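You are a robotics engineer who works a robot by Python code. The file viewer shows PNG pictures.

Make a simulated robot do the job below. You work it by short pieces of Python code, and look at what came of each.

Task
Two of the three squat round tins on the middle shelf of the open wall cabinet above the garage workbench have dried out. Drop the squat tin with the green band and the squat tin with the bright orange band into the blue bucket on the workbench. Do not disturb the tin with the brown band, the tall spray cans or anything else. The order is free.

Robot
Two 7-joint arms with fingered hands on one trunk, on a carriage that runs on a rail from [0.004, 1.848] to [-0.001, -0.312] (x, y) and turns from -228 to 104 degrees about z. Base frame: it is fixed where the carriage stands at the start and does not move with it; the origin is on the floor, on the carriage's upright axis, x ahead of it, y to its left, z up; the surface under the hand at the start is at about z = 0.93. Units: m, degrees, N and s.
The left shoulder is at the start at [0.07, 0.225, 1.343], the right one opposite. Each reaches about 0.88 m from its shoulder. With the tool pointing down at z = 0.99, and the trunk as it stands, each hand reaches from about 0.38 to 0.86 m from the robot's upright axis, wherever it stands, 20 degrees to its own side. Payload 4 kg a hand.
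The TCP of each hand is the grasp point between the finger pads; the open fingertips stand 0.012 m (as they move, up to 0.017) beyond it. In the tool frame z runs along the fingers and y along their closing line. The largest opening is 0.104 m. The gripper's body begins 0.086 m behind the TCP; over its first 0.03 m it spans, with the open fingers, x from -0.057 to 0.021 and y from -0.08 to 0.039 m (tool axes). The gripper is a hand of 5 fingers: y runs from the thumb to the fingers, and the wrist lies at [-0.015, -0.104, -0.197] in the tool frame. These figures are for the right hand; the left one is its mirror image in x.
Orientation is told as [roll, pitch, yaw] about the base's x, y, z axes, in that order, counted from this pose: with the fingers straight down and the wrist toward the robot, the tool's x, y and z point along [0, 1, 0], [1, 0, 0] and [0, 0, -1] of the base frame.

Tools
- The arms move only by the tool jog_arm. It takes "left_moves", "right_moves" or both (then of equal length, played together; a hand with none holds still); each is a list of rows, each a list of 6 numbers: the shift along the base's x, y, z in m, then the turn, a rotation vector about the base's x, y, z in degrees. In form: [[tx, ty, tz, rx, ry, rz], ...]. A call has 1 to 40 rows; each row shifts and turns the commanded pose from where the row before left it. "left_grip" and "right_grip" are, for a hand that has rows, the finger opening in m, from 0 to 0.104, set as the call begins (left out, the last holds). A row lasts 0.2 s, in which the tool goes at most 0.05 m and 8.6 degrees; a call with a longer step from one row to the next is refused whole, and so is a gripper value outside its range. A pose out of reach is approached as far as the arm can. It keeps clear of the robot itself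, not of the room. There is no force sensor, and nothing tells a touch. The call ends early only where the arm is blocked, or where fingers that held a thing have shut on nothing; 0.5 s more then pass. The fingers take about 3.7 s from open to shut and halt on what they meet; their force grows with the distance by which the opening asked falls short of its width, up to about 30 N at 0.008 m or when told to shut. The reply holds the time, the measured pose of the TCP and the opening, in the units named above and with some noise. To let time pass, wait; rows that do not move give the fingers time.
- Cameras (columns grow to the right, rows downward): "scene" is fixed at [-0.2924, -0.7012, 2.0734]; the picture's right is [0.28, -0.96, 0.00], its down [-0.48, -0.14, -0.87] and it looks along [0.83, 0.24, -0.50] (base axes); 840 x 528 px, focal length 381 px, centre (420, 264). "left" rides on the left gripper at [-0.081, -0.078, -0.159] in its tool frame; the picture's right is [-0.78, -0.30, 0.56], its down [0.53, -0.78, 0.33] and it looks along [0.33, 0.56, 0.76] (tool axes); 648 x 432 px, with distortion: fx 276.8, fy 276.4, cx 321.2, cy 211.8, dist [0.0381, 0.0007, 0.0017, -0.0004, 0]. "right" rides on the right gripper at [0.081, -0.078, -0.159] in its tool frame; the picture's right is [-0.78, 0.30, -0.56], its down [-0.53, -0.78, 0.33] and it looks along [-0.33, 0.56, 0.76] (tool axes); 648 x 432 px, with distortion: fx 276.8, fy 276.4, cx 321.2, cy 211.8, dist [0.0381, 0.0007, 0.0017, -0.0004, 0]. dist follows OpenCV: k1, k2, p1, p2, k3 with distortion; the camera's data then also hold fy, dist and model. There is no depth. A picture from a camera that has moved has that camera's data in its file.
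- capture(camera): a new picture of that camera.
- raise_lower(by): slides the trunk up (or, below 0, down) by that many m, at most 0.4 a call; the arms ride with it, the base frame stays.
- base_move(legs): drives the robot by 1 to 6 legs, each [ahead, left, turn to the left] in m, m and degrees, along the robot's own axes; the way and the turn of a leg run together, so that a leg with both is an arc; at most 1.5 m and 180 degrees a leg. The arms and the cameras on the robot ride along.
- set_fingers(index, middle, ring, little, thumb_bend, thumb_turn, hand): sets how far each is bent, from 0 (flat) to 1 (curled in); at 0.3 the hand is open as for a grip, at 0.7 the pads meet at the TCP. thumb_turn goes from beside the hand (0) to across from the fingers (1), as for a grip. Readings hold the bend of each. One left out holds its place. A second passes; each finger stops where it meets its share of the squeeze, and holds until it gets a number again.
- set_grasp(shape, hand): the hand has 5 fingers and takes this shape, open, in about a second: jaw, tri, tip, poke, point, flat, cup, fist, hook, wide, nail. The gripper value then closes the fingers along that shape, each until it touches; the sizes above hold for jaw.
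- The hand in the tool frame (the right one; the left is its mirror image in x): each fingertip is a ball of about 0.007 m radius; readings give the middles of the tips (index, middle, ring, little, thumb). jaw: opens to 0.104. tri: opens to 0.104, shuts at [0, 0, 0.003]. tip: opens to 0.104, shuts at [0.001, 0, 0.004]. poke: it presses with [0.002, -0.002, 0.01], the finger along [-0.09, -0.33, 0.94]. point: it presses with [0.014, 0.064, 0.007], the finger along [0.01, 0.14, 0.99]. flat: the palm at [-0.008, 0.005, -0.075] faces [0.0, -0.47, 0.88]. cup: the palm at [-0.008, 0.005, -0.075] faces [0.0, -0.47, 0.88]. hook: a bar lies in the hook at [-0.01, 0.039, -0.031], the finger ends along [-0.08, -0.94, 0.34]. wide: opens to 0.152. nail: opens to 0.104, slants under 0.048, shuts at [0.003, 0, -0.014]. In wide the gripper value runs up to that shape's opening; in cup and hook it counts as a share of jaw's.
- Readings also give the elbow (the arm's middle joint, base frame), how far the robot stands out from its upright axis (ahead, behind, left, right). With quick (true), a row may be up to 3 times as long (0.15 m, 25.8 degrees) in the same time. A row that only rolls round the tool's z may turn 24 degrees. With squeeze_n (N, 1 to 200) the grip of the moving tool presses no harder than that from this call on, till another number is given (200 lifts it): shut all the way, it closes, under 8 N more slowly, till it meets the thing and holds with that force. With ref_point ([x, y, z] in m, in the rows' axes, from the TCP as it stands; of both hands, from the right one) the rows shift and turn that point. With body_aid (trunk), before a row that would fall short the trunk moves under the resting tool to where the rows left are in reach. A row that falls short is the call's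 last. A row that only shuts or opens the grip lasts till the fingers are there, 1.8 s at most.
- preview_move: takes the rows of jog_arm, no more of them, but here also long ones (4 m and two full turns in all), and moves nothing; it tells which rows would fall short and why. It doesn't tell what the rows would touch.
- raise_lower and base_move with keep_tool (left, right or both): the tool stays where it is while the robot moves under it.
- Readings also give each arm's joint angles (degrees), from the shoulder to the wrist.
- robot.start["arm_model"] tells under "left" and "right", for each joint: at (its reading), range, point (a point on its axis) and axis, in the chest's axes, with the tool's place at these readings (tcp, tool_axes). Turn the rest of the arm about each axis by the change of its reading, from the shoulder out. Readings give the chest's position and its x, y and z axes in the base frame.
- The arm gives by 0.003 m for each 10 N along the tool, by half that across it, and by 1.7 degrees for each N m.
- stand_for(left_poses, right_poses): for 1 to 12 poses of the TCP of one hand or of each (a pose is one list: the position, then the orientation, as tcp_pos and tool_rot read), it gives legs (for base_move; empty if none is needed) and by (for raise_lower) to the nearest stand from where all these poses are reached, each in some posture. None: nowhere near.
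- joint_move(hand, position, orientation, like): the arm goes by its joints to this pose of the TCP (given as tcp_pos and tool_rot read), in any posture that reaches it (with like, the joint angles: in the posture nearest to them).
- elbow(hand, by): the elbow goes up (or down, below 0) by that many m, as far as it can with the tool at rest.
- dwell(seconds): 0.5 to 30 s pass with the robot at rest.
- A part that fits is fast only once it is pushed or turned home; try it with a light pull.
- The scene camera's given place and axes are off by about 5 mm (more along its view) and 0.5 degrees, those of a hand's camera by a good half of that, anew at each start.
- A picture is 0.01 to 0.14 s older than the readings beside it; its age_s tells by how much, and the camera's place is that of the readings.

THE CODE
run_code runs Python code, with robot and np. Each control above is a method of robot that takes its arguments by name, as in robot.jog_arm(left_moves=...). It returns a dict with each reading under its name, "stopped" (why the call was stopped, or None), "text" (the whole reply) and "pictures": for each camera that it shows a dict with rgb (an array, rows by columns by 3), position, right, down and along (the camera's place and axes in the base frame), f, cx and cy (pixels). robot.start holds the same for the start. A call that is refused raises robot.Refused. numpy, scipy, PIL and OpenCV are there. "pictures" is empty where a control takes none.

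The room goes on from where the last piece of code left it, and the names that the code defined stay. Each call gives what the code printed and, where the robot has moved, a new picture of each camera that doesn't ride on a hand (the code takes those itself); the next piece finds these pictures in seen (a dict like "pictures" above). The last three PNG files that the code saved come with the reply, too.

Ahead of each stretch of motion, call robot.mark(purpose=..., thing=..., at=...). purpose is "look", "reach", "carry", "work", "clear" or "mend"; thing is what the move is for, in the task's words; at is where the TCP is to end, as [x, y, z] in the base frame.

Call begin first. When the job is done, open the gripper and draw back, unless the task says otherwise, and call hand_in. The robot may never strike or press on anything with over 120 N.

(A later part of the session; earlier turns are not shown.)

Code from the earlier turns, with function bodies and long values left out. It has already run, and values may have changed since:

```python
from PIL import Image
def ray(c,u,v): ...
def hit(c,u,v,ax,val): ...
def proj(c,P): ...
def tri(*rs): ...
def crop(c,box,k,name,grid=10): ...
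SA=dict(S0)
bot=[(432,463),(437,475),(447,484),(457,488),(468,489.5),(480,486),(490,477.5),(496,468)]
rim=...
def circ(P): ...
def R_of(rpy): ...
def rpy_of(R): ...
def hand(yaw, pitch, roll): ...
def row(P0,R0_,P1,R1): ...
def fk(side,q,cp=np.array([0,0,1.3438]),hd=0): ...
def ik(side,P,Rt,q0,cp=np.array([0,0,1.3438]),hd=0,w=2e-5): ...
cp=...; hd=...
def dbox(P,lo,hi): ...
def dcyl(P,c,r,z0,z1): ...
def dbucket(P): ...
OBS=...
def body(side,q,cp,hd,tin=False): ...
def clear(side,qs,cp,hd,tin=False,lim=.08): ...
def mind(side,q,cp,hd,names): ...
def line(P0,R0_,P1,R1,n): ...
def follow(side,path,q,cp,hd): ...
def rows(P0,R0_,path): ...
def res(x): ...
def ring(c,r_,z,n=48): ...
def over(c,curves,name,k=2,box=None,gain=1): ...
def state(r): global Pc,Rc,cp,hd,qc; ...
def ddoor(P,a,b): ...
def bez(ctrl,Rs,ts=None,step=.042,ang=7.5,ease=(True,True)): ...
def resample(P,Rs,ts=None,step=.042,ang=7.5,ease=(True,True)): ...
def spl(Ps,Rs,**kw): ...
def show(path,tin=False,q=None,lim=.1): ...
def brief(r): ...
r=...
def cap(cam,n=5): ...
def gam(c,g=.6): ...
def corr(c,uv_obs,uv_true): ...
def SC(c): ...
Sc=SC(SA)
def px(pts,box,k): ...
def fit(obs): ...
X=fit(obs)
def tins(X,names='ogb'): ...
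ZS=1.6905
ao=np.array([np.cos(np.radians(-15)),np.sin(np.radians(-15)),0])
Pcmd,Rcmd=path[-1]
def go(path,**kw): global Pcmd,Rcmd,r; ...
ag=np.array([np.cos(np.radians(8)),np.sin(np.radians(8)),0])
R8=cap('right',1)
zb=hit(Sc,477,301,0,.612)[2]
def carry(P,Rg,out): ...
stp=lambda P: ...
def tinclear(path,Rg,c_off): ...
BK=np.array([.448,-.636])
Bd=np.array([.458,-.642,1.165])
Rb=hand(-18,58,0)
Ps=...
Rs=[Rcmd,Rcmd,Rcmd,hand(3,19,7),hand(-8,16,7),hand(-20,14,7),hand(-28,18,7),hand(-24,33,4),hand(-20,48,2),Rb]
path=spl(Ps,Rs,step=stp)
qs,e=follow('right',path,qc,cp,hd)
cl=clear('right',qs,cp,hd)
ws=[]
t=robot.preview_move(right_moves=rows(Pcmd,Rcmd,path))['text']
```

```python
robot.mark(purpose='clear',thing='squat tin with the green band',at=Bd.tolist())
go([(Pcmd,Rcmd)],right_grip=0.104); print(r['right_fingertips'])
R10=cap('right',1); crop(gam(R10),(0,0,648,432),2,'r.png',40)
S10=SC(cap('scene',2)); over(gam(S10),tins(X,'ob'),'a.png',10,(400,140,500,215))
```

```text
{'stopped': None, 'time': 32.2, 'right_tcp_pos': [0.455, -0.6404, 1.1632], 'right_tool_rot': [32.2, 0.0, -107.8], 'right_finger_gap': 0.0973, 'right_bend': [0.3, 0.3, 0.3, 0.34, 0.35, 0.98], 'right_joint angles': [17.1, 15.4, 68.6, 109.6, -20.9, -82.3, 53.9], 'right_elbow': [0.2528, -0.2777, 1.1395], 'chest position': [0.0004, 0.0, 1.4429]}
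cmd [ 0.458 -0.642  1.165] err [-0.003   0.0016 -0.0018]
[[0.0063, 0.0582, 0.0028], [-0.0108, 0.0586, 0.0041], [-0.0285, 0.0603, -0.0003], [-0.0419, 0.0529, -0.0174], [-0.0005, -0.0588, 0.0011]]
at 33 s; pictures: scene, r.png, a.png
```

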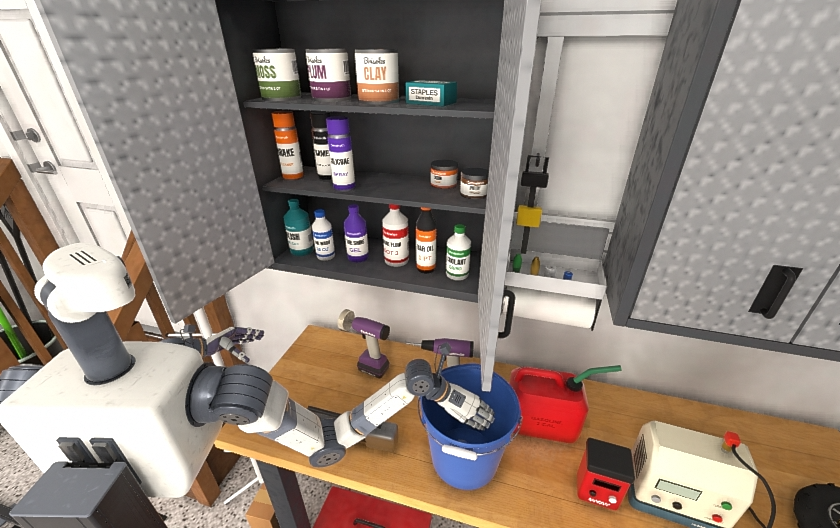

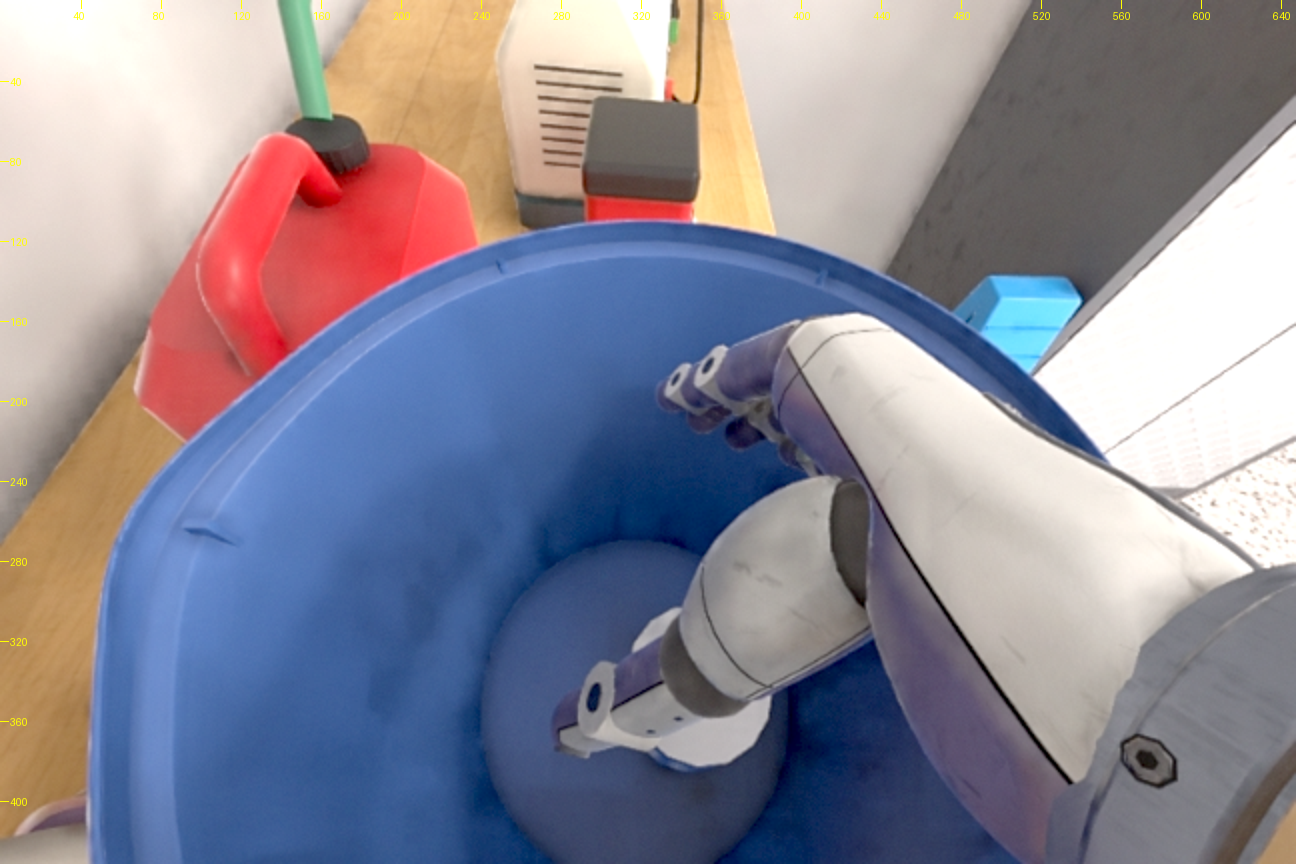

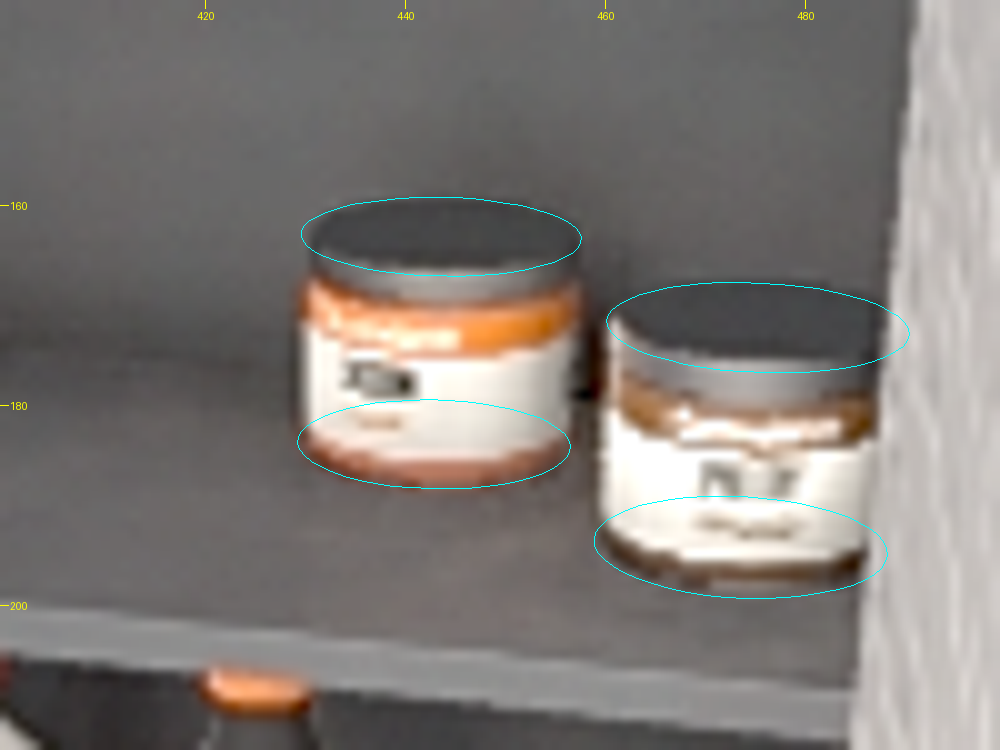

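```python
X[0:2]=[.8148,-.460]; X[4:6]=[.752,-.565]; X[6]=.041
Rgo=hand(-15,23,6); lo=np.array([-ao[1],ao[0],0])
Go=np.array([X[0],X[1],ZS+.046])+.003*ao+.002*lo
Pe=Go-.075*ao+.004*lo+[0,0,.004]
Ps=[Pcmd,[.47,-.605,1.26],[.50,-.52,1.365],[.52,-.46,1.53],[.545,-.42,1.68],[.61,-.405,1.745],Pe-.05*ao+[0,0,.004],Pe]
Rs=[Rcmd,hand(-20,48,2),hand(-24,33,4),hand(-28,18,7),hand(-22,14,7),hand(-17,18,7),Rgo,Rgo]
path=spl(Ps,Rs,step=stp)
qs=show(path)
q2=show(bez([Pe,Go],[Rgo,Rgo],step=.022),q=qs[-1])
pts=fk('right',q2[-1],cp,hd)[2]; print('forearm axis to shelf',OBS['mid'](np.linspace(pts[3],pts[5],60)).min(),OBS['mid'](np.linspace(pts[4],pts[5],60)).min())
print(robot.preview_move(right_moves=rows(Pcmd,Rcmd,path+[(Go,Rgo),(Go+[0,0,.012],Rgo)]))['text'][:200])
```

```text
23 0.0 {'doorR': (0.052, 4), 'bucket': (0.045, 0), 'gun': (0.095, 4), 'bot': (0.06, 8), 'bottles': (0.046, 22), 'mid': (0.016, 22), 'top': (0.015, 21), 'brown': (0.024, 22), 'purple': (0.058, 22), 'orange': (0.036, 22)}
[ 0.46  -0.635  1.188] [ 18.  16.  68. 112. -22. -84.  55.] [ 0.26 -0.28  1.14] 0.401
[ 0.464 -0.622  1.225] [ 20.  16.  66. 117. -23. -86.  55.] [ 0.27 -0.27  1.14] 0.379
[ 0.47  -0.605  1.26 ] [ 23.  15.  63. 122. -25. -88.  57.] [ 0.28 -0.27  1.15] 0.357
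[ 0.478 -0.581  1.293] [ 25.  14.  59. 126. -29. -89.  59.] [ 0.29 -0.26  1.15] 0.336
[ 0.487 -0.555  1.322] [ 27.  12.  53. 130. -33. -90.  62.] [ 0.3  -0.24  1.16] 0.318
[ 0.497 -0.529  1.352] [ 29.  11.  48. 132. -38. -90.  65.] [ 0.31 -0.23  1.16] 0.304
[ 0.505 -0.508  1.385] [ 32.  11.  42. 134. -43. -91.  66.] [ 0.33 -0.22  1.17] 0.296
[ 0.511 -0.491  1.422] [ 36.  11.  36. 134. -48. -92.  67.] [ 0.35 -0.22  1.19] 0.295
[ 0.515 -0.478  1.46 ] [ 41.  13.  31. 134. -51. -93.  67.] [ 0.37 -0.22  1.21] 0.297
[ 0.518 -0.468  1.499] [ 46.  14.  27. 133. -55. -94.  67.] [ 0.39 -0.22  1.23] 0.303
[ 0.52  -0.458  1.538] [ 51.  16.  23. 131. -57. -95.  66.] [ 0.41 -0.23  1.25] 0.311
[ 0.522 -0.448  1.578] [ 59.  17.  19. 129. -57. -97.  63.] [ 0.43 -0.23  1.29] 0.323
[ 0.526 -0.437  1.617] [ 66.  17.  16. 125. -58. -98.  61.] [ 0.45 -0.22  1.33] 0.339
[ 0.535 -0.427  1.655] [ 72.  17.  13. 121. -58. -99.  60.] [ 0.46 -0.22  1.36] 0.362
[ 0.551 -0.417  1.691] [ 79.  17.  10. 114. -58. -99.  61.] [ 0.46 -0.21  1.4 ] 0.393
[ 0.575 -0.409  1.722] [ 85.  16.   8. 105. -58. -98.  62.] [ 0.47 -0.21  1.43] 0.432
[ 0.607 -0.405  1.744] [ 89.  15.   8.  96. -58. -96.  65.] [ 0.47 -0.2   1.46] 0.471
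[ 0.64  -0.408  1.75 ] [ 92.  15.   8.  88. -57. -94.  68.] [ 0.47 -0.2   1.47] 0.503
[ 0.67  -0.415  1.748] [ 93.  16.   9.  81. -56. -92.  71.] [ 0.46 -0.21  1.48] 0.529
[ 0.695 -0.422  1.745] [ 95.  16.   9.  74. -56. -90.  74.] [ 0.46 -0.21  1.49] 0.55
[ 0.718 -0.428  1.743] [ 96.  17.   9.  69. -56. -87.  77.] [ 0.46 -0.21  1.5 ] 0.567
[ 0.736 -0.433  1.741] [ 97.  17.   9.  64. -56. -84.  80.] [ 0.46 -0.22  1.5 ] 0.581
[ 0.747 -0.436  1.74 ] [ 98.  18.   9.  61. -56. -83.  82.] [ 0.46 -0.22  1.51] 0.59
5 0.0 {'mid': (0.009, 4), 'top': (0.016, 0), 'bottles': (0.041, 4), 'purple': (0.04, 3), 'orange': (0.007, 3), 'brown': (0.003, 4), 'sideR': (0.08, 4)}
[ 0.758 -0.439  1.74 ] [ 99.  18.   9.  57. -56. -81.  84.] [ 0.46 -0.22  1.51] 0.599
[ 0.776 -0.445  1.739] [101.  19.   9.  51. -56. -78.  87.] [ 0.46 -0.23  1.52] 0.613
[ 0.795 -0.451  1.738] [104.  20.   8.  43. -57. -75.  91.] [ 0.45 -0.23  1.54] 0.629
[ 0.809 -0.456  1.737] [107.  21.   7.  35. -58. -72.  95.] [ 0.45 -0.24  1.56] 0.641
[ 0.818 -0.459  1.736] [110.  21.   6.  29. -59. -70.  98.] [ 0.44 -0.24  1.57] 0.649
forearm axis to shelf 0.05597989354236702 0.050565661698237445
every row is in reach
right fingertips at the last pose, as now bent (base frame): [[0.808, -0.515, 1.759], [0.802, -0.516, 1.743], [0.791, -0.516, 1.729], [0.771, -0.506, 1.722], [0.834, -0.402, 1.74
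at 35 s; pictures: scene
```

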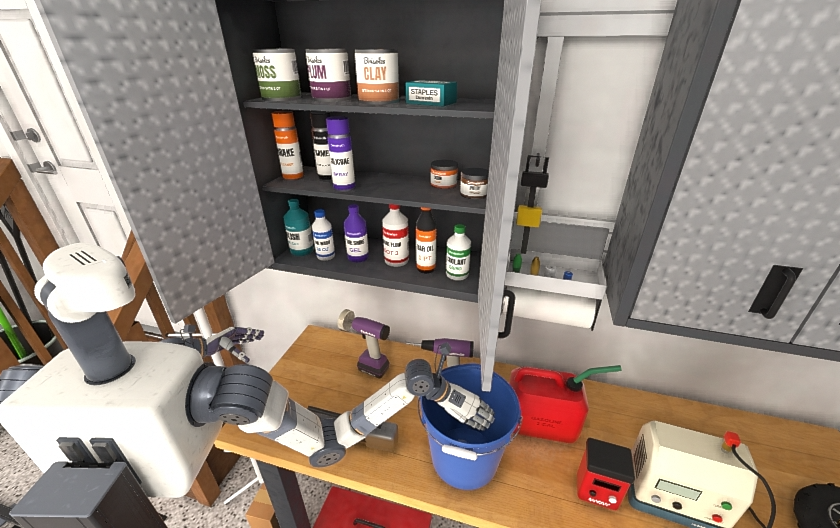

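```python
Go=np.array([X[0],X[1],ZS+.046])+.003*ao+.0035*lo
robot.mark(purpose='reach',thing='squat tin with the bright orange band',at=Go.tolist())
go(path,right_grip=0.097); print(r['right_fingertips'])
R11=cap('right',2); over(gam(R11),tins(X,'ob'),'r.png',3,(150,80,550,400))
S11=SC(cap('scene',2)); over(gam(S11),tins(X,'ob'),'a.png',6,(300,100,500,250))
```

```text
{'stopped': None, 'time': 40.3, 'right_tcp_pos': [0.7462, -0.435, 1.7397], 'right_tool_rot': [67.1, -6.1, -105.2], 'right_finger_gap': 0.095, 'right_bend': [0.33, 0.33, 0.32, 0.34, 0.35, 0.97], 'right_joint angles': [97.9, 16.2, 11.6, 61.2, -58.4, -81.5, 81.1], 'right_elbow': [0.46, -0.2133, 1.5081], 'chest position': [0.0003, -0.0001, 1.4433]}
cmd [ 0.7468 -0.4356  1.7405] err [-0.0006  0.0006 -0.0008]
[[0.0065, 0.0551, 0.0034], [-0.0108, 0.0563, 0.0037], [-0.0271, 0.0568, 0.0001], [-0.0431, 0.0536, -0.0171], [-0.0003, -0.0559, 0.0021]]
at 40 s; pictures: scene, r.png, a.png
```

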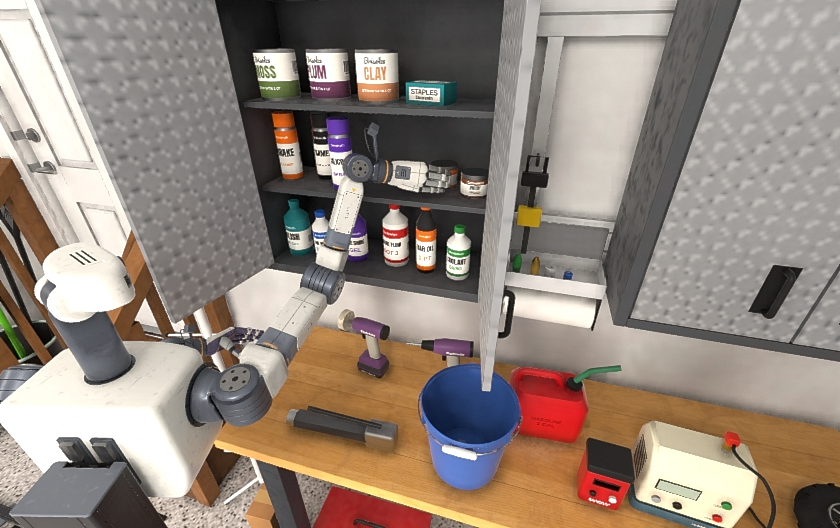

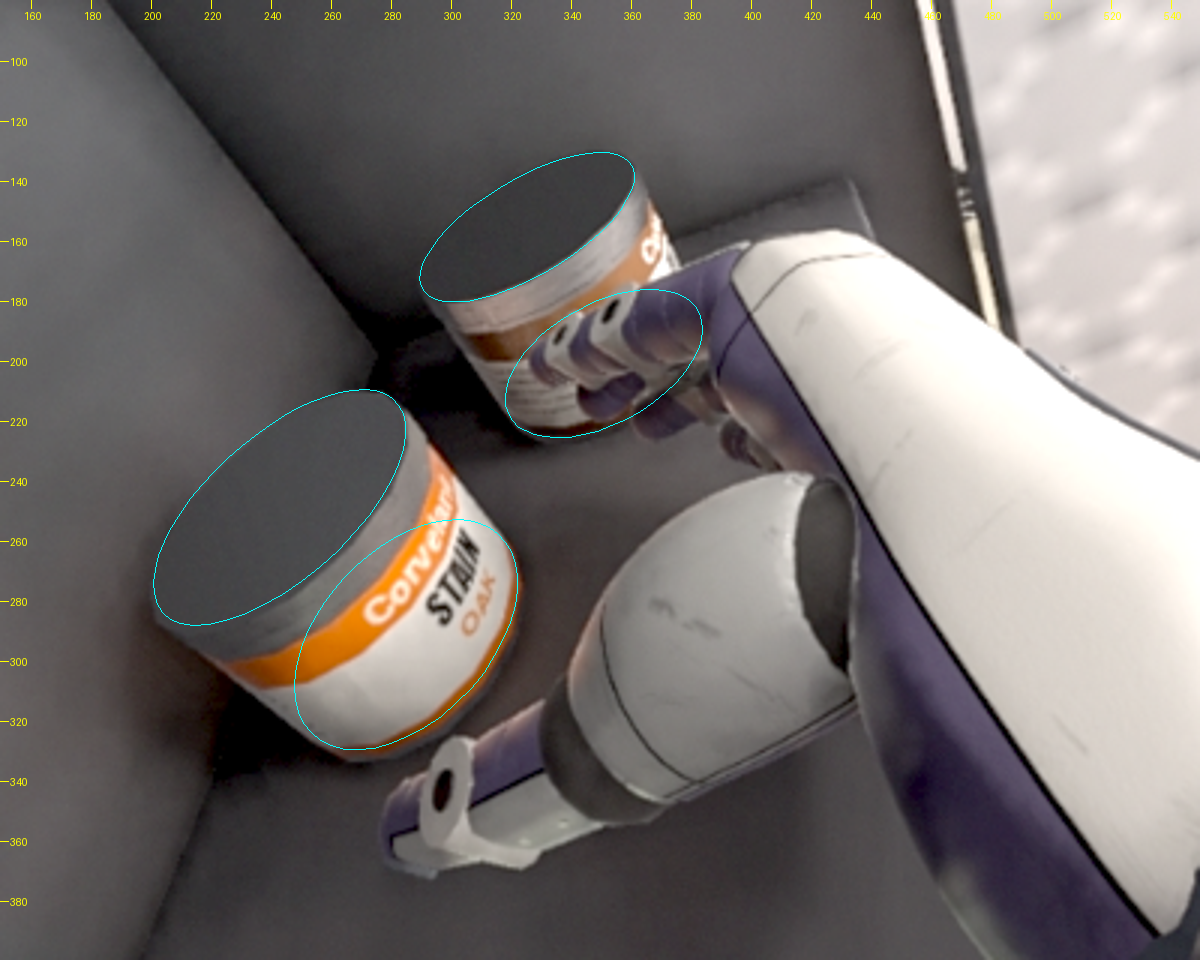

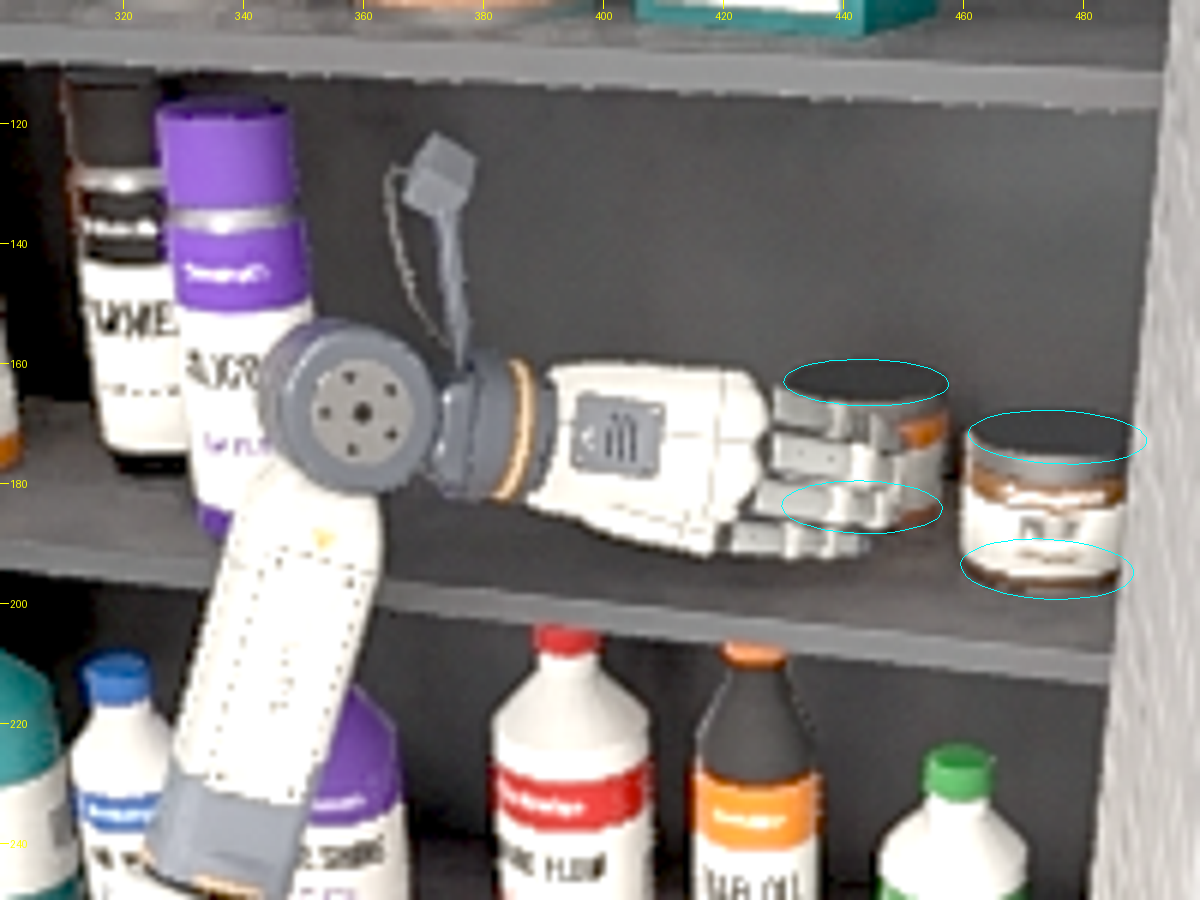

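```python
Go2=Go+[-.0005,.001,0]
path=bez([Pcmd,Go2],[Rcmd,Rgo],step=.02)
go(path); print(r['right_fingertips'])
R12=cap('right',1); over(gam(R12),tins(X,'ob'),'r.png',3,(150,60,550,400))
S12=SC(cap('scene',1)); over(gam(S12),tins(X,'ob'),'a.png',6,(300,100,500,250))
```

```text
{'stopped': None, 'time': 42.0, 'right_tcp_pos': [0.8169, -0.4563, 1.7373], 'right_tool_rot': [67.2, -6.0, -105.1], 'right_finger_gap': 0.0944, 'right_bend': [0.32, 0.33, 0.32, 0.34, 0.35, 0.97], 'right_joint angles': [109.5, 20.0, 8.5, 29.9, -61.6, -69.9, 98.0], 'right_elbow': [0.4394, -0.2376, 1.5665], 'chest position': [0.0003, 0.0, 1.4433]}
cmd [ 0.8181 -0.4564  1.7365] err [-0.0012  0.0001  0.0008]
[[0.0057, 0.0554, 0.0045], [-0.0108, 0.0563, 0.0037], [-0.0271, 0.0568, 0.0001], [-0.0431, 0.0536, -0.0171], [-0.0003, -0.0559, 0.0021]]
at 42 s; pictures: scene, r.png, a.png
```

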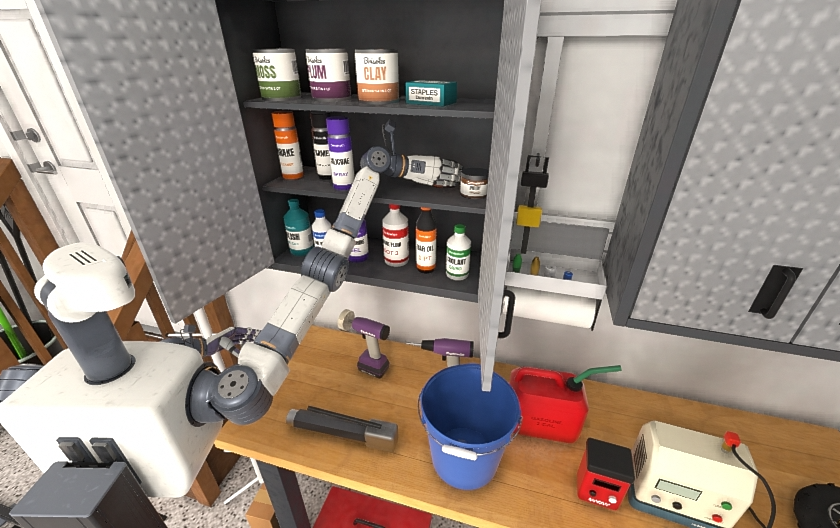

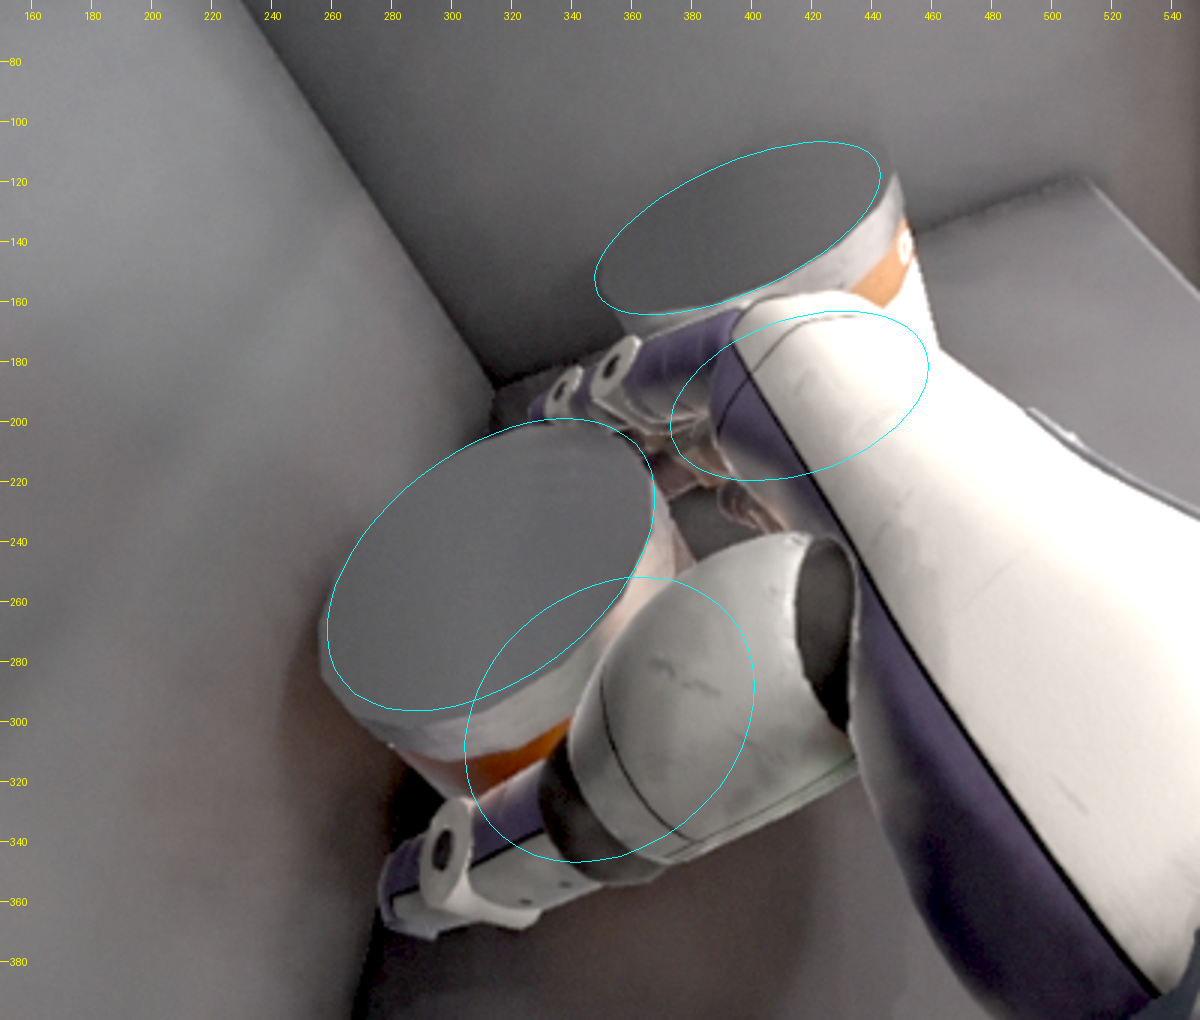

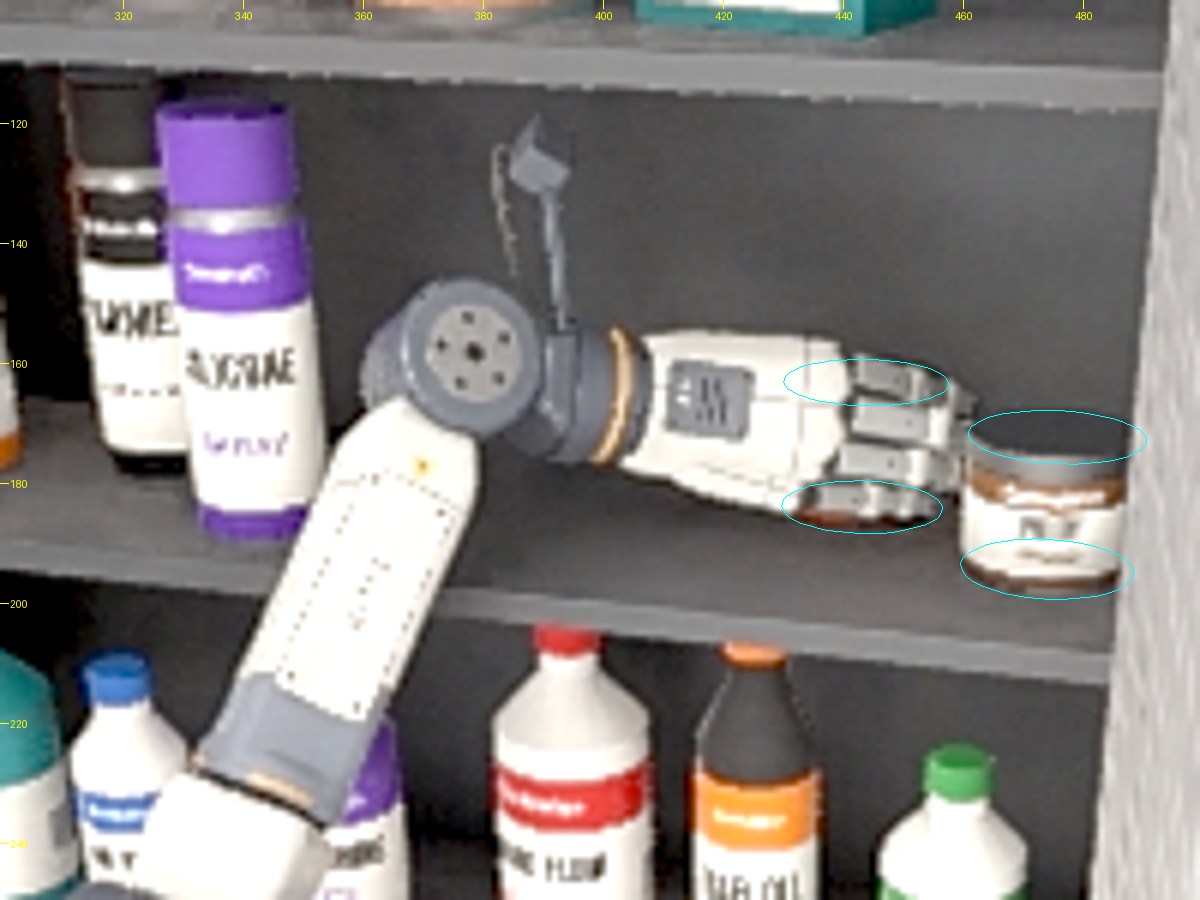

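```python
go([(Pcmd,Rcmd)],right_grip=0.0,squeeze_n=20); print(r['right_fingertips'])
R13=cap('right',1); over(gam(R13),tins(X,'ob'),'r.png',3,(150,60,550,400))
OBS.pop('orange',None)
Bd2=np.array([.468,-.642,1.165])
Ps=[Pcmd,Pcmd-ao*.012+.003*lo+[0,0,.008],Pcmd-ao*.06+.008*lo+[0,0,.012],[.675,-.415,1.753],[.60,-.408,1.748],[.54,-.425,1.68],[.52,-.46,1.53],[.50,-.52,1.365],[.476,-.605,1.26],Bd2]
Rs=[Rcmd,hand(-15,22.5,6),hand(-15,21,6.5),hand(-15,19,7),hand(-17,16,7),hand(-22,14,7),hand(-28,18,7),hand(-24,33,4),hand(-20,48,2),Rb]
path=spl(Ps,Rs,step=stp)
qs=show(path); tinclear(path,Rcmd,-.003*ao)
print(robot.preview_move(right_moves=rows(Pcmd,Rcmd,path))['text'][:60])
```

```text
{'stopped': None, 'time': 43.7, 'right_tcp_pos': [0.8176, -0.4559, 1.7377], 'right_tool_rot': [67.1, -6.0, -105.1], 'right_finger_gap': 0.0808, 'right_bend': [0.37, 0.41, 0.43, 0.42, 0.41, 0.99], 'right_joint angles': [109.5, 20.0, 8.5, 29.9, -61.6, -69.9, 98.0], 'right_elbow': [0.4436, -0.2399, 1.5676], 'chest position': [-0.0001, 0.0008, 1.4435]}
cmd [ 0.8181 -0.4564  1.7365] err [-0.0005  0.0005  0.0012]
[[0.0051, 0.0489, 0.0044], [-0.0111, 0.0457, 0.0049], [-0.0279, 0.0431, -0.0003], [-0.0429, 0.0454, -0.0143], [-0.0005, -0.044, 0.0044]]
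26 0.0 {'mid': (0.016, 0), 'top': (0.009, 1), 'bottles': (0.048, 0), 'sideR': (0.089, 0), 'purple': (0.036, 0), 'brown': (0.01, 0), 'bot': (0.06, 16), 'doorR': (0.051, 20), 'gun': (0.096, 20), 'bucket': (0.045, 25)}
[ 0.807 -0.45   1.745] [108.  19.   9.  35. -61. -72.  95.] [ 0.44 -0.23  1.56] 0.642
[ 0.786 -0.441  1.749] [104.  18.  10.  46. -60. -75.  90.] [ 0.45 -0.22  1.54] 0.624
[ 0.763 -0.433  1.749] [100.  17.  11.  56. -59. -78.  85.] [ 0.46 -0.21  1.52] 0.601
[ 0.739 -0.427  1.748] [ 97.  16.  11.  64. -58. -81.  81.] [ 0.46 -0.21  1.5 ] 0.58
[ 0.716 -0.422  1.749] [ 95.  15.  11.  71. -58. -83.  77.] [ 0.46 -0.2   1.49] 0.559
[ 0.691 -0.418  1.751] [ 94.  14.  11.  77. -57. -86.  73.] [ 0.46 -0.2   1.48] 0.54
[ 0.664 -0.413  1.754] [ 93.  14.  11.  84. -58. -88.  70.] [ 0.46 -0.19  1.48] 0.519
[ 0.633 -0.409  1.755] [ 91.  13.  11.  90. -58. -91.  66.] [ 0.47 -0.19  1.47] 0.494
[ 0.598 -0.408  1.747] [ 89.  13.  11.  98. -59. -94.  63.] [ 0.47 -0.19  1.46] 0.462
[ 0.566 -0.413  1.723] [ 85.  13.  11. 107. -60. -95.  59.] [ 0.47 -0.19  1.43] 0.424
[ 0.544 -0.422  1.69 ] [ 79.  14.  13. 115. -60. -96.  58.] [ 0.46 -0.2   1.4 ] 0.388
[ 0.531 -0.432  1.652] [ 73.  14.  16. 121. -60. -95.  57.] [ 0.46 -0.2   1.37] 0.359
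[ 0.524 -0.441  1.613] [ 66.  14.  19. 126. -60. -94.  58.] [ 0.45 -0.2   1.33] 0.337
[ 0.521 -0.45   1.573] [ 59.  13.  22. 129. -59. -92.  61.] [ 0.43 -0.2   1.29] 0.321
[ 0.52  -0.459  1.533] [ 52.  11.  25. 131. -59. -90.  64.] [ 0.41 -0.2   1.25] 0.31
[ 0.518 -0.469  1.493] [ 47.  10.  30. 133. -56. -89.  64.] [ 0.39 -0.2   1.23] 0.302
[ 0.514 -0.479  1.454] [ 43.   8.  34. 134. -53. -89.  64.] [ 0.37 -0.19  1.21] 0.296
[ 0.509 -0.493  1.415] [ 39.   7.  39. 134. -49. -88.  63.] [ 0.35 -0.19  1.19] 0.294
[ 0.503 -0.511  1.379] [ 35.   7.  45. 134. -44. -87.  62.] [ 0.34 -0.2   1.18] 0.298
[ 0.495 -0.534  1.346] [ 33.   8.  51. 132. -39. -87.  60.] [ 0.33 -0.21  1.17] 0.308
[ 0.488 -0.561  1.316] [ 31.  10.  56. 128. -34. -87.  57.] [ 0.32 -0.22  1.16] 0.324
[ 0.481 -0.587  1.285] [ 29.  12.  61. 124. -30. -86.  55.] [ 0.31 -0.24  1.16] 0.345
[ 0.475 -0.61   1.251] [ 27.  14.  65. 119. -27. -85.  53.] [ 0.3  -0.25  1.16] 0.368
[ 0.471 -0.626  1.214] [ 24.  14.  67. 114. -26. -83.  52.] [ 0.29 -0.26  1.15] 0.392
[ 0.469 -0.637  1.183] [ 23.  14.  69. 110. -25. -81.  51.] [ 0.28 -0.26  1.15] 0.411
[ 0.468 -0.642  1.165] [ 22.  15.  69. 108. -24. -80.  51.] [ 0.28 -0.27  1.15] 0.422
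tin {'mid': (0.009, 0), 'bottles': (0.039, 0), 'brown': (0.044, 0), 'bot': (0.052, 15), 'doorR': (0.072, 19), 'bucket': (0.053, 21)} [0.009, 0.013, 0.011, 0.011, 0.012, 0.013, 0.016, 0.018, 0.016, 0.034, 0.06, 0.078, 0.092, 0.116]
every row is in reach
right fingertips at the last pose, as
at 44 s; pictures: scene, r.png
```

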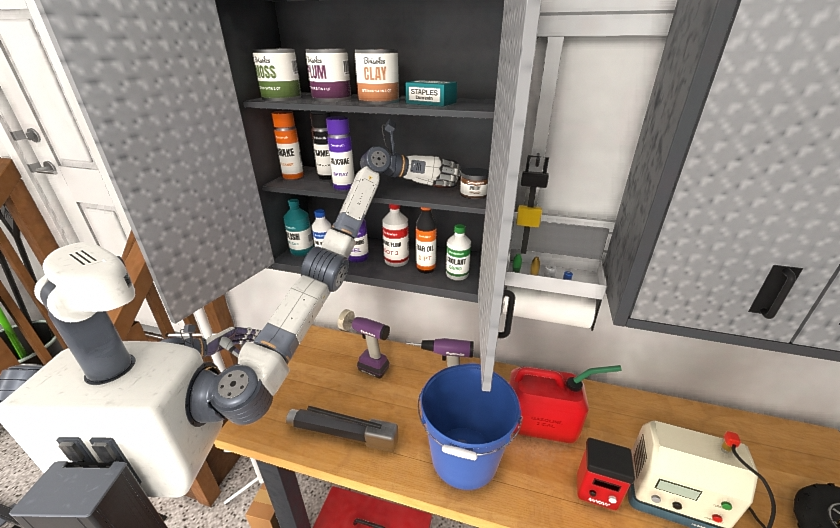

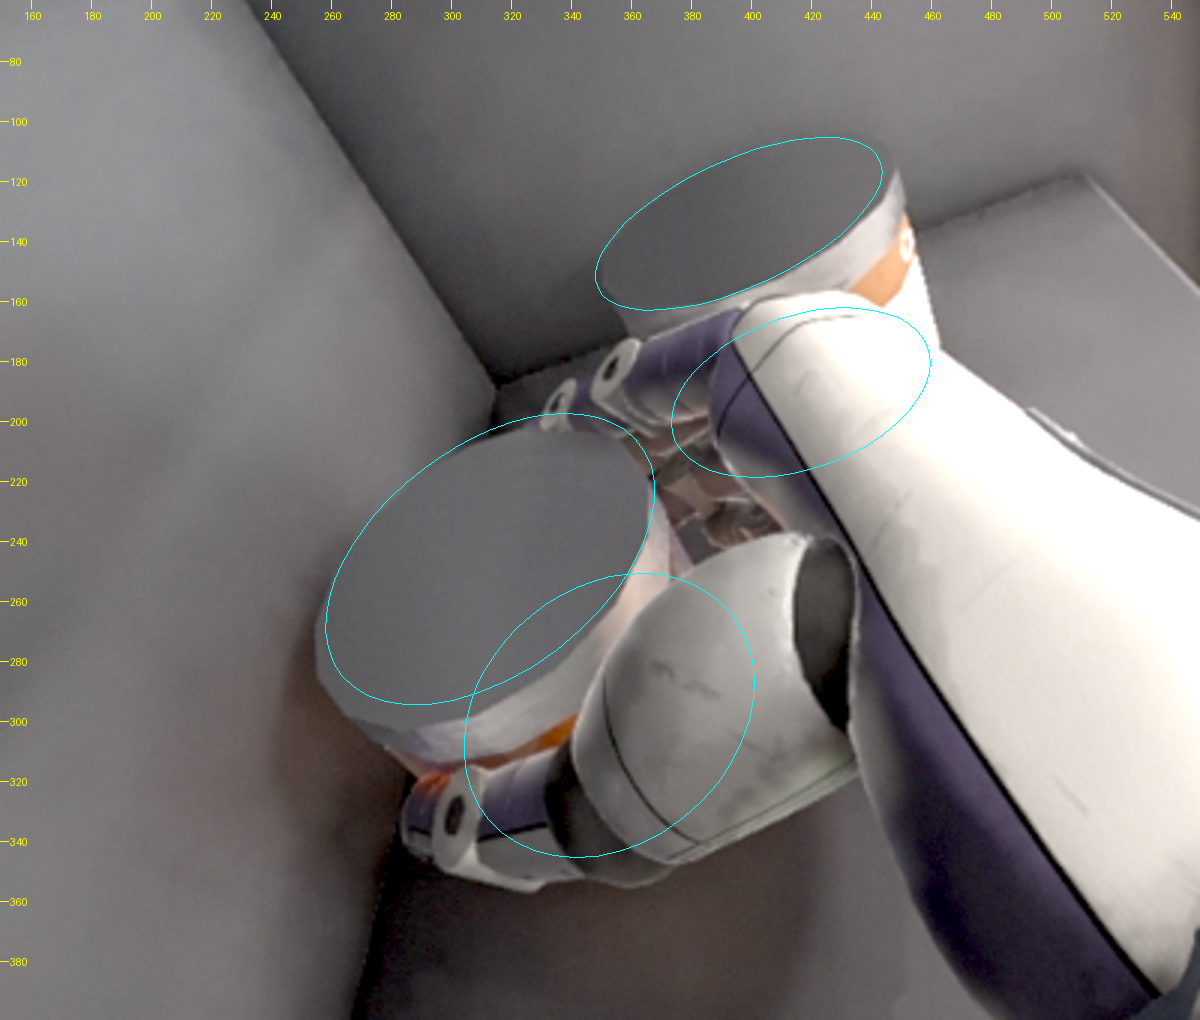

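```python
robot.mark(purpose='carry',thing='squat tin with the bright orange band',at=Bd2.tolist())
go(path)
R14=cap('right',1); crop(gam(R14),(0,0,648,432),2,'r.png',40)
```

```text
{'stopped': None, 'time': 49.4, 'right_tcp_pos': [0.4678, -0.6409, 1.165], 'right_tool_rot': [32.3, 0.2, -107.6], 'right_finger_gap': 0.0812, 'right_bend': [0.36, 0.4, 0.42, 0.42, 0.41, 0.99], 'right_joint angles': [16.3, 16.5, 66.5, 108.3, -20.6, -82.6, 56.6], 'right_elbow': [0.2509, -0.2849, 1.1376], 'chest position': [-0.0002, -0.0011, 1.4416]}
cmd [ 0.468 -0.642  1.165] err [-0.0002  0.0011  0.    ]
at 49 s; pictures: scene, r.png
```

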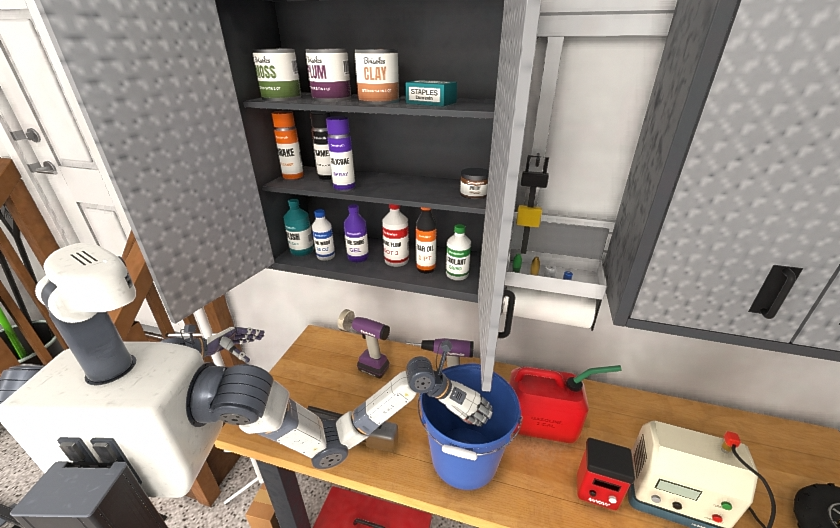

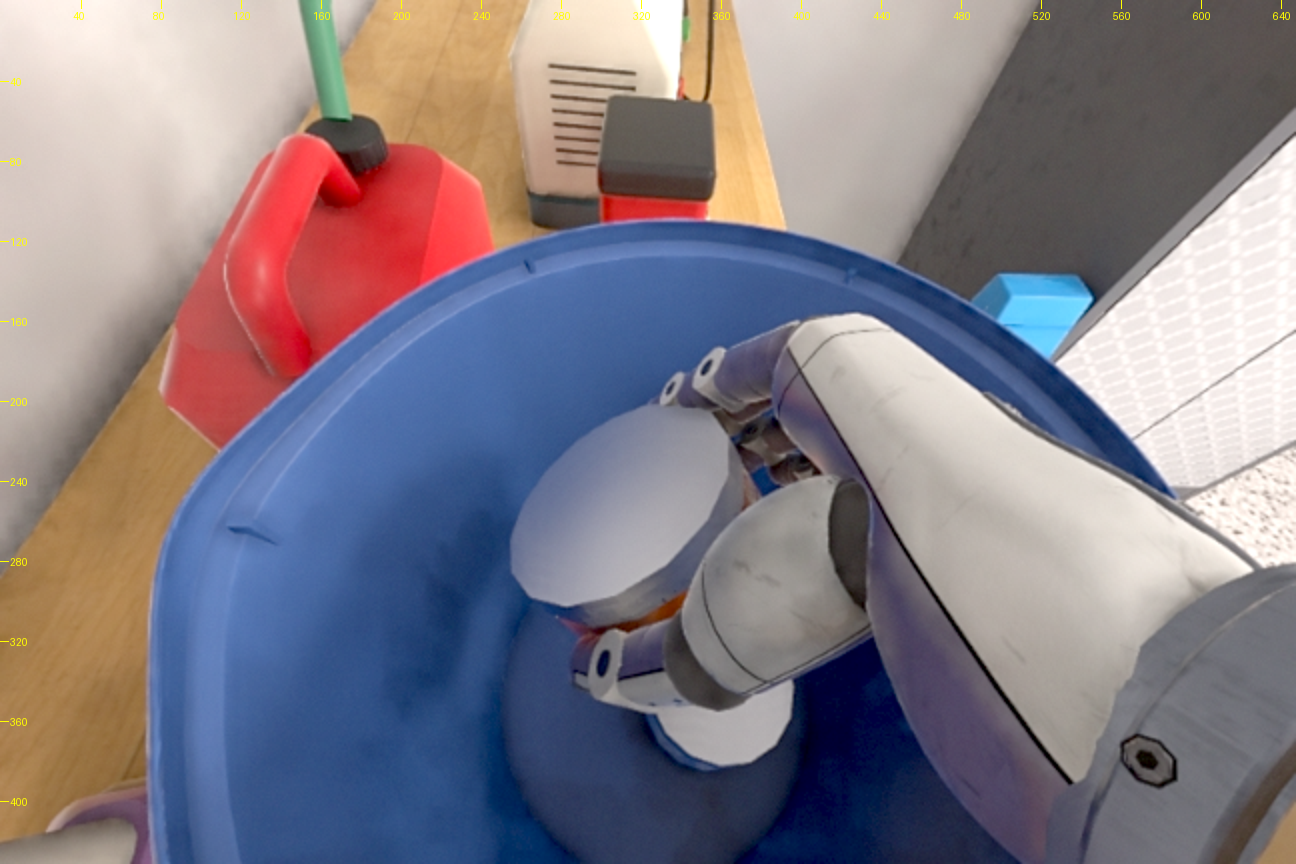

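```python
robot.mark(purpose='clear',thing='squat tin with the bright orange band',at=Bd2.tolist())
go([(Pcmd,Rcmd)],right_grip=0.104)
R15=cap('right',1); crop(gam(R15),(0,0,648,432),2,'r.png',40)
Pf=np.array([.49,-.47,1.36])
path=spl([Pcmd,[.475,-.605,1.26],[.485,-.54,1.325],Pf],[Rcmd,hand(-20,48,2),hand(-23,42,3),hand(-28,40,4)])
qs=show(path); print(robot.preview_move(right_moves=rows(Pcmd,Rcmd,path))['text'][:60])
```

```text
{'stopped': None, 'time': 51.6, 'right_tcp_pos': [0.4683, -0.6397, 1.1661], 'right_tool_rot': [32.2, 0.1, -107.7], 'right_finger_gap': 0.0976, 'right_bend': [0.31, 0.3, 0.3, 0.32, 0.13, 0.98], 'right_joint angles': [16.4, 16.5, 66.4, 108.3, -20.8, -82.6, 56.7], 'right_elbow': [0.2501, -0.2861, 1.1362], 'chest position': [-0.0005, -0.0006, 1.4428]}
cmd [ 0.468 -0.642  1.165] err [0.0003 0.0023 0.0011]
8 0.0 {'doorR': (0.057, 4), 'bucket': (0.046, 1), 'gun': (0.096, 5), 'bot': (0.096, 7)}
[ 0.469 -0.635  1.188] [ 17.  17.  65. 111. -22. -84.  57.] [ 0.26 -0.28  1.14] 0.407
[ 0.472 -0.623  1.224] [ 19.  17.  64. 116. -23. -86.  58.] [ 0.27 -0.28  1.14] 0.385
[ 0.475 -0.605  1.26 ] [ 21.  16.  61. 121. -25. -89.  59.] [ 0.28 -0.27  1.15] 0.361
[ 0.479 -0.581  1.291] [ 24.  16.  57. 125. -29. -92.  60.] [ 0.29 -0.27  1.15] 0.34
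[ 0.484 -0.55   1.318] [ 26.  14.  51. 129. -34. -95.  62.] [ 0.3  -0.26  1.16] 0.32
[ 0.487 -0.516  1.339] [ 28.  13.  44. 132. -42. -98.  64.] [ 0.31 -0.24  1.16] 0.304
[ 0.489 -0.487  1.352] [  30.   11.   37.  134.  -50. -101.   66.] [ 0.32 -0.23  1.16] 0.296
[ 0.49 -0.47  1.36] [  31.   10.   33.  135.  -54. -103.   67.] [ 0.32 -0.22  1.17] 0.292
every row is in reach
right fingertips at the last pose, as
at 52 s; pictures: scene, r.png
```

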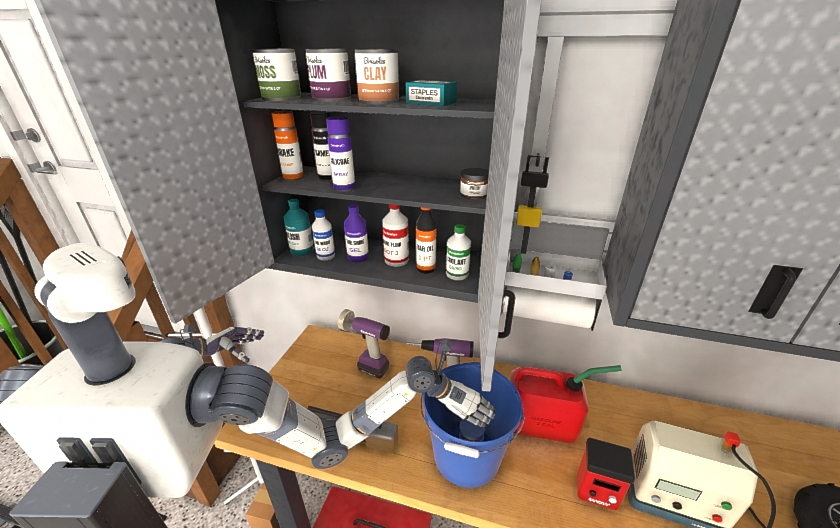

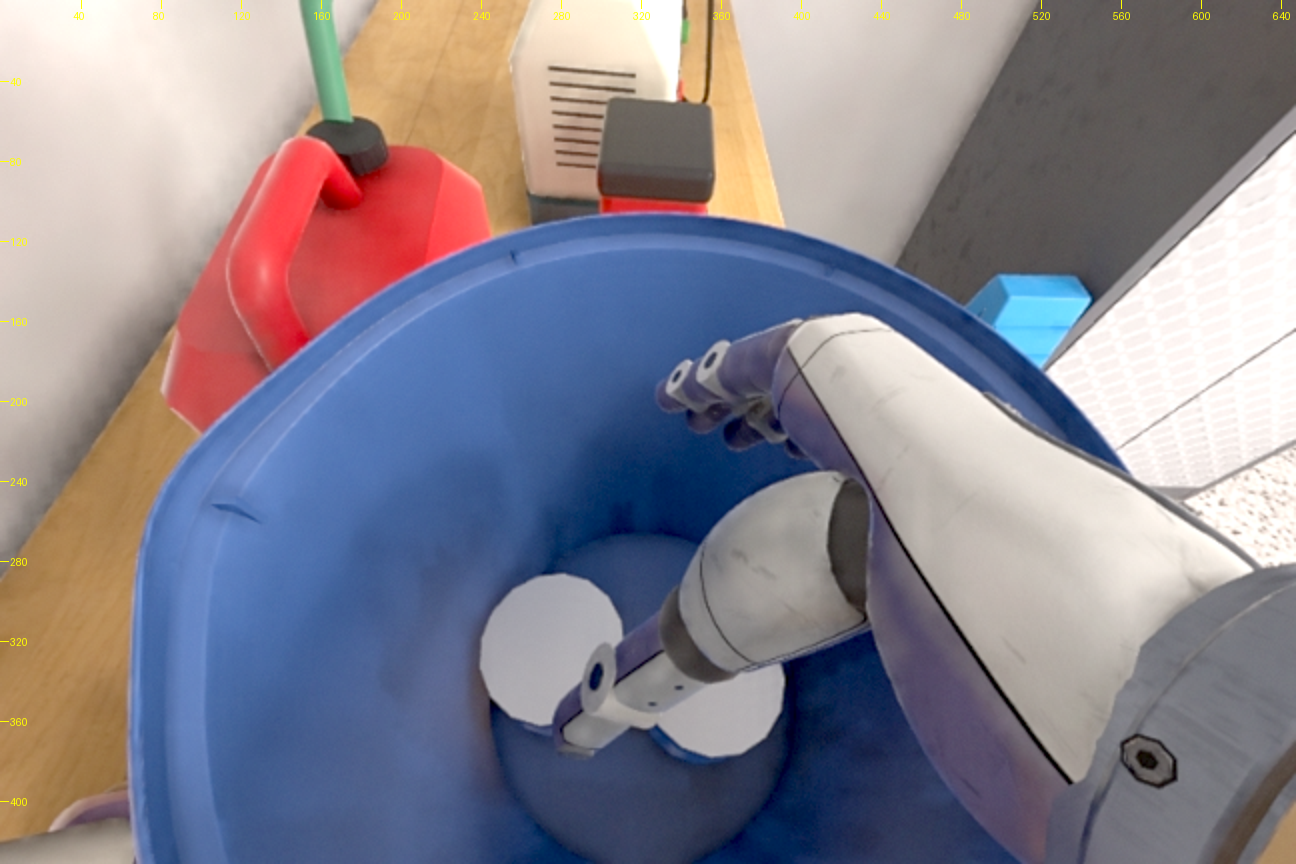

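```python
robot.mark(purpose='clear',thing='blue bucket',at=Pf.tolist())
go(path)
SF=SC(cap('scene',4))
d=np.abs(SF['rgb'].astype(int)-SA['rgb']).max(2)
Image.fromarray(np.clip(d*4,0,255).astype(np.uint8)).resize((1260,792)).save('a.png')
RF=cap('right',1); crop(gam(RF),(0,0,648,432),2,'r.png',40)
crop(SF,(400,340,560,500),6,'b.png')
print(hit(Sc,470,485.5,2,.93)-hit(Sc,468,489.5,2,.93))
```

```text
{'stopped': None, 'time': 55.3, 'right_tcp_pos': [0.4896, -0.4709, 1.3585], 'right_tool_rot': [50.2, -3.8, -117.8], 'right_finger_gap': 0.0976, 'right_bend': [0.31, 0.3, 0.3, 0.32, 0.12, 0.97], 'right_joint angles': [30.7, 10.4, 33.4, 134.7, -53.7, -102.6, 66.9], 'right_elbow': [0.325, -0.2232, 1.1679], 'chest position': [-0.0006, -0.0008, 1.4429]}
cmd [ 0.49 -0.47  1.36] err [-0.0004 -0.0009 -0.0015]
[ 0.0132 -0.0037  0.    ]
at 56 s; pictures: scene, a.png, r.png, b.png
```

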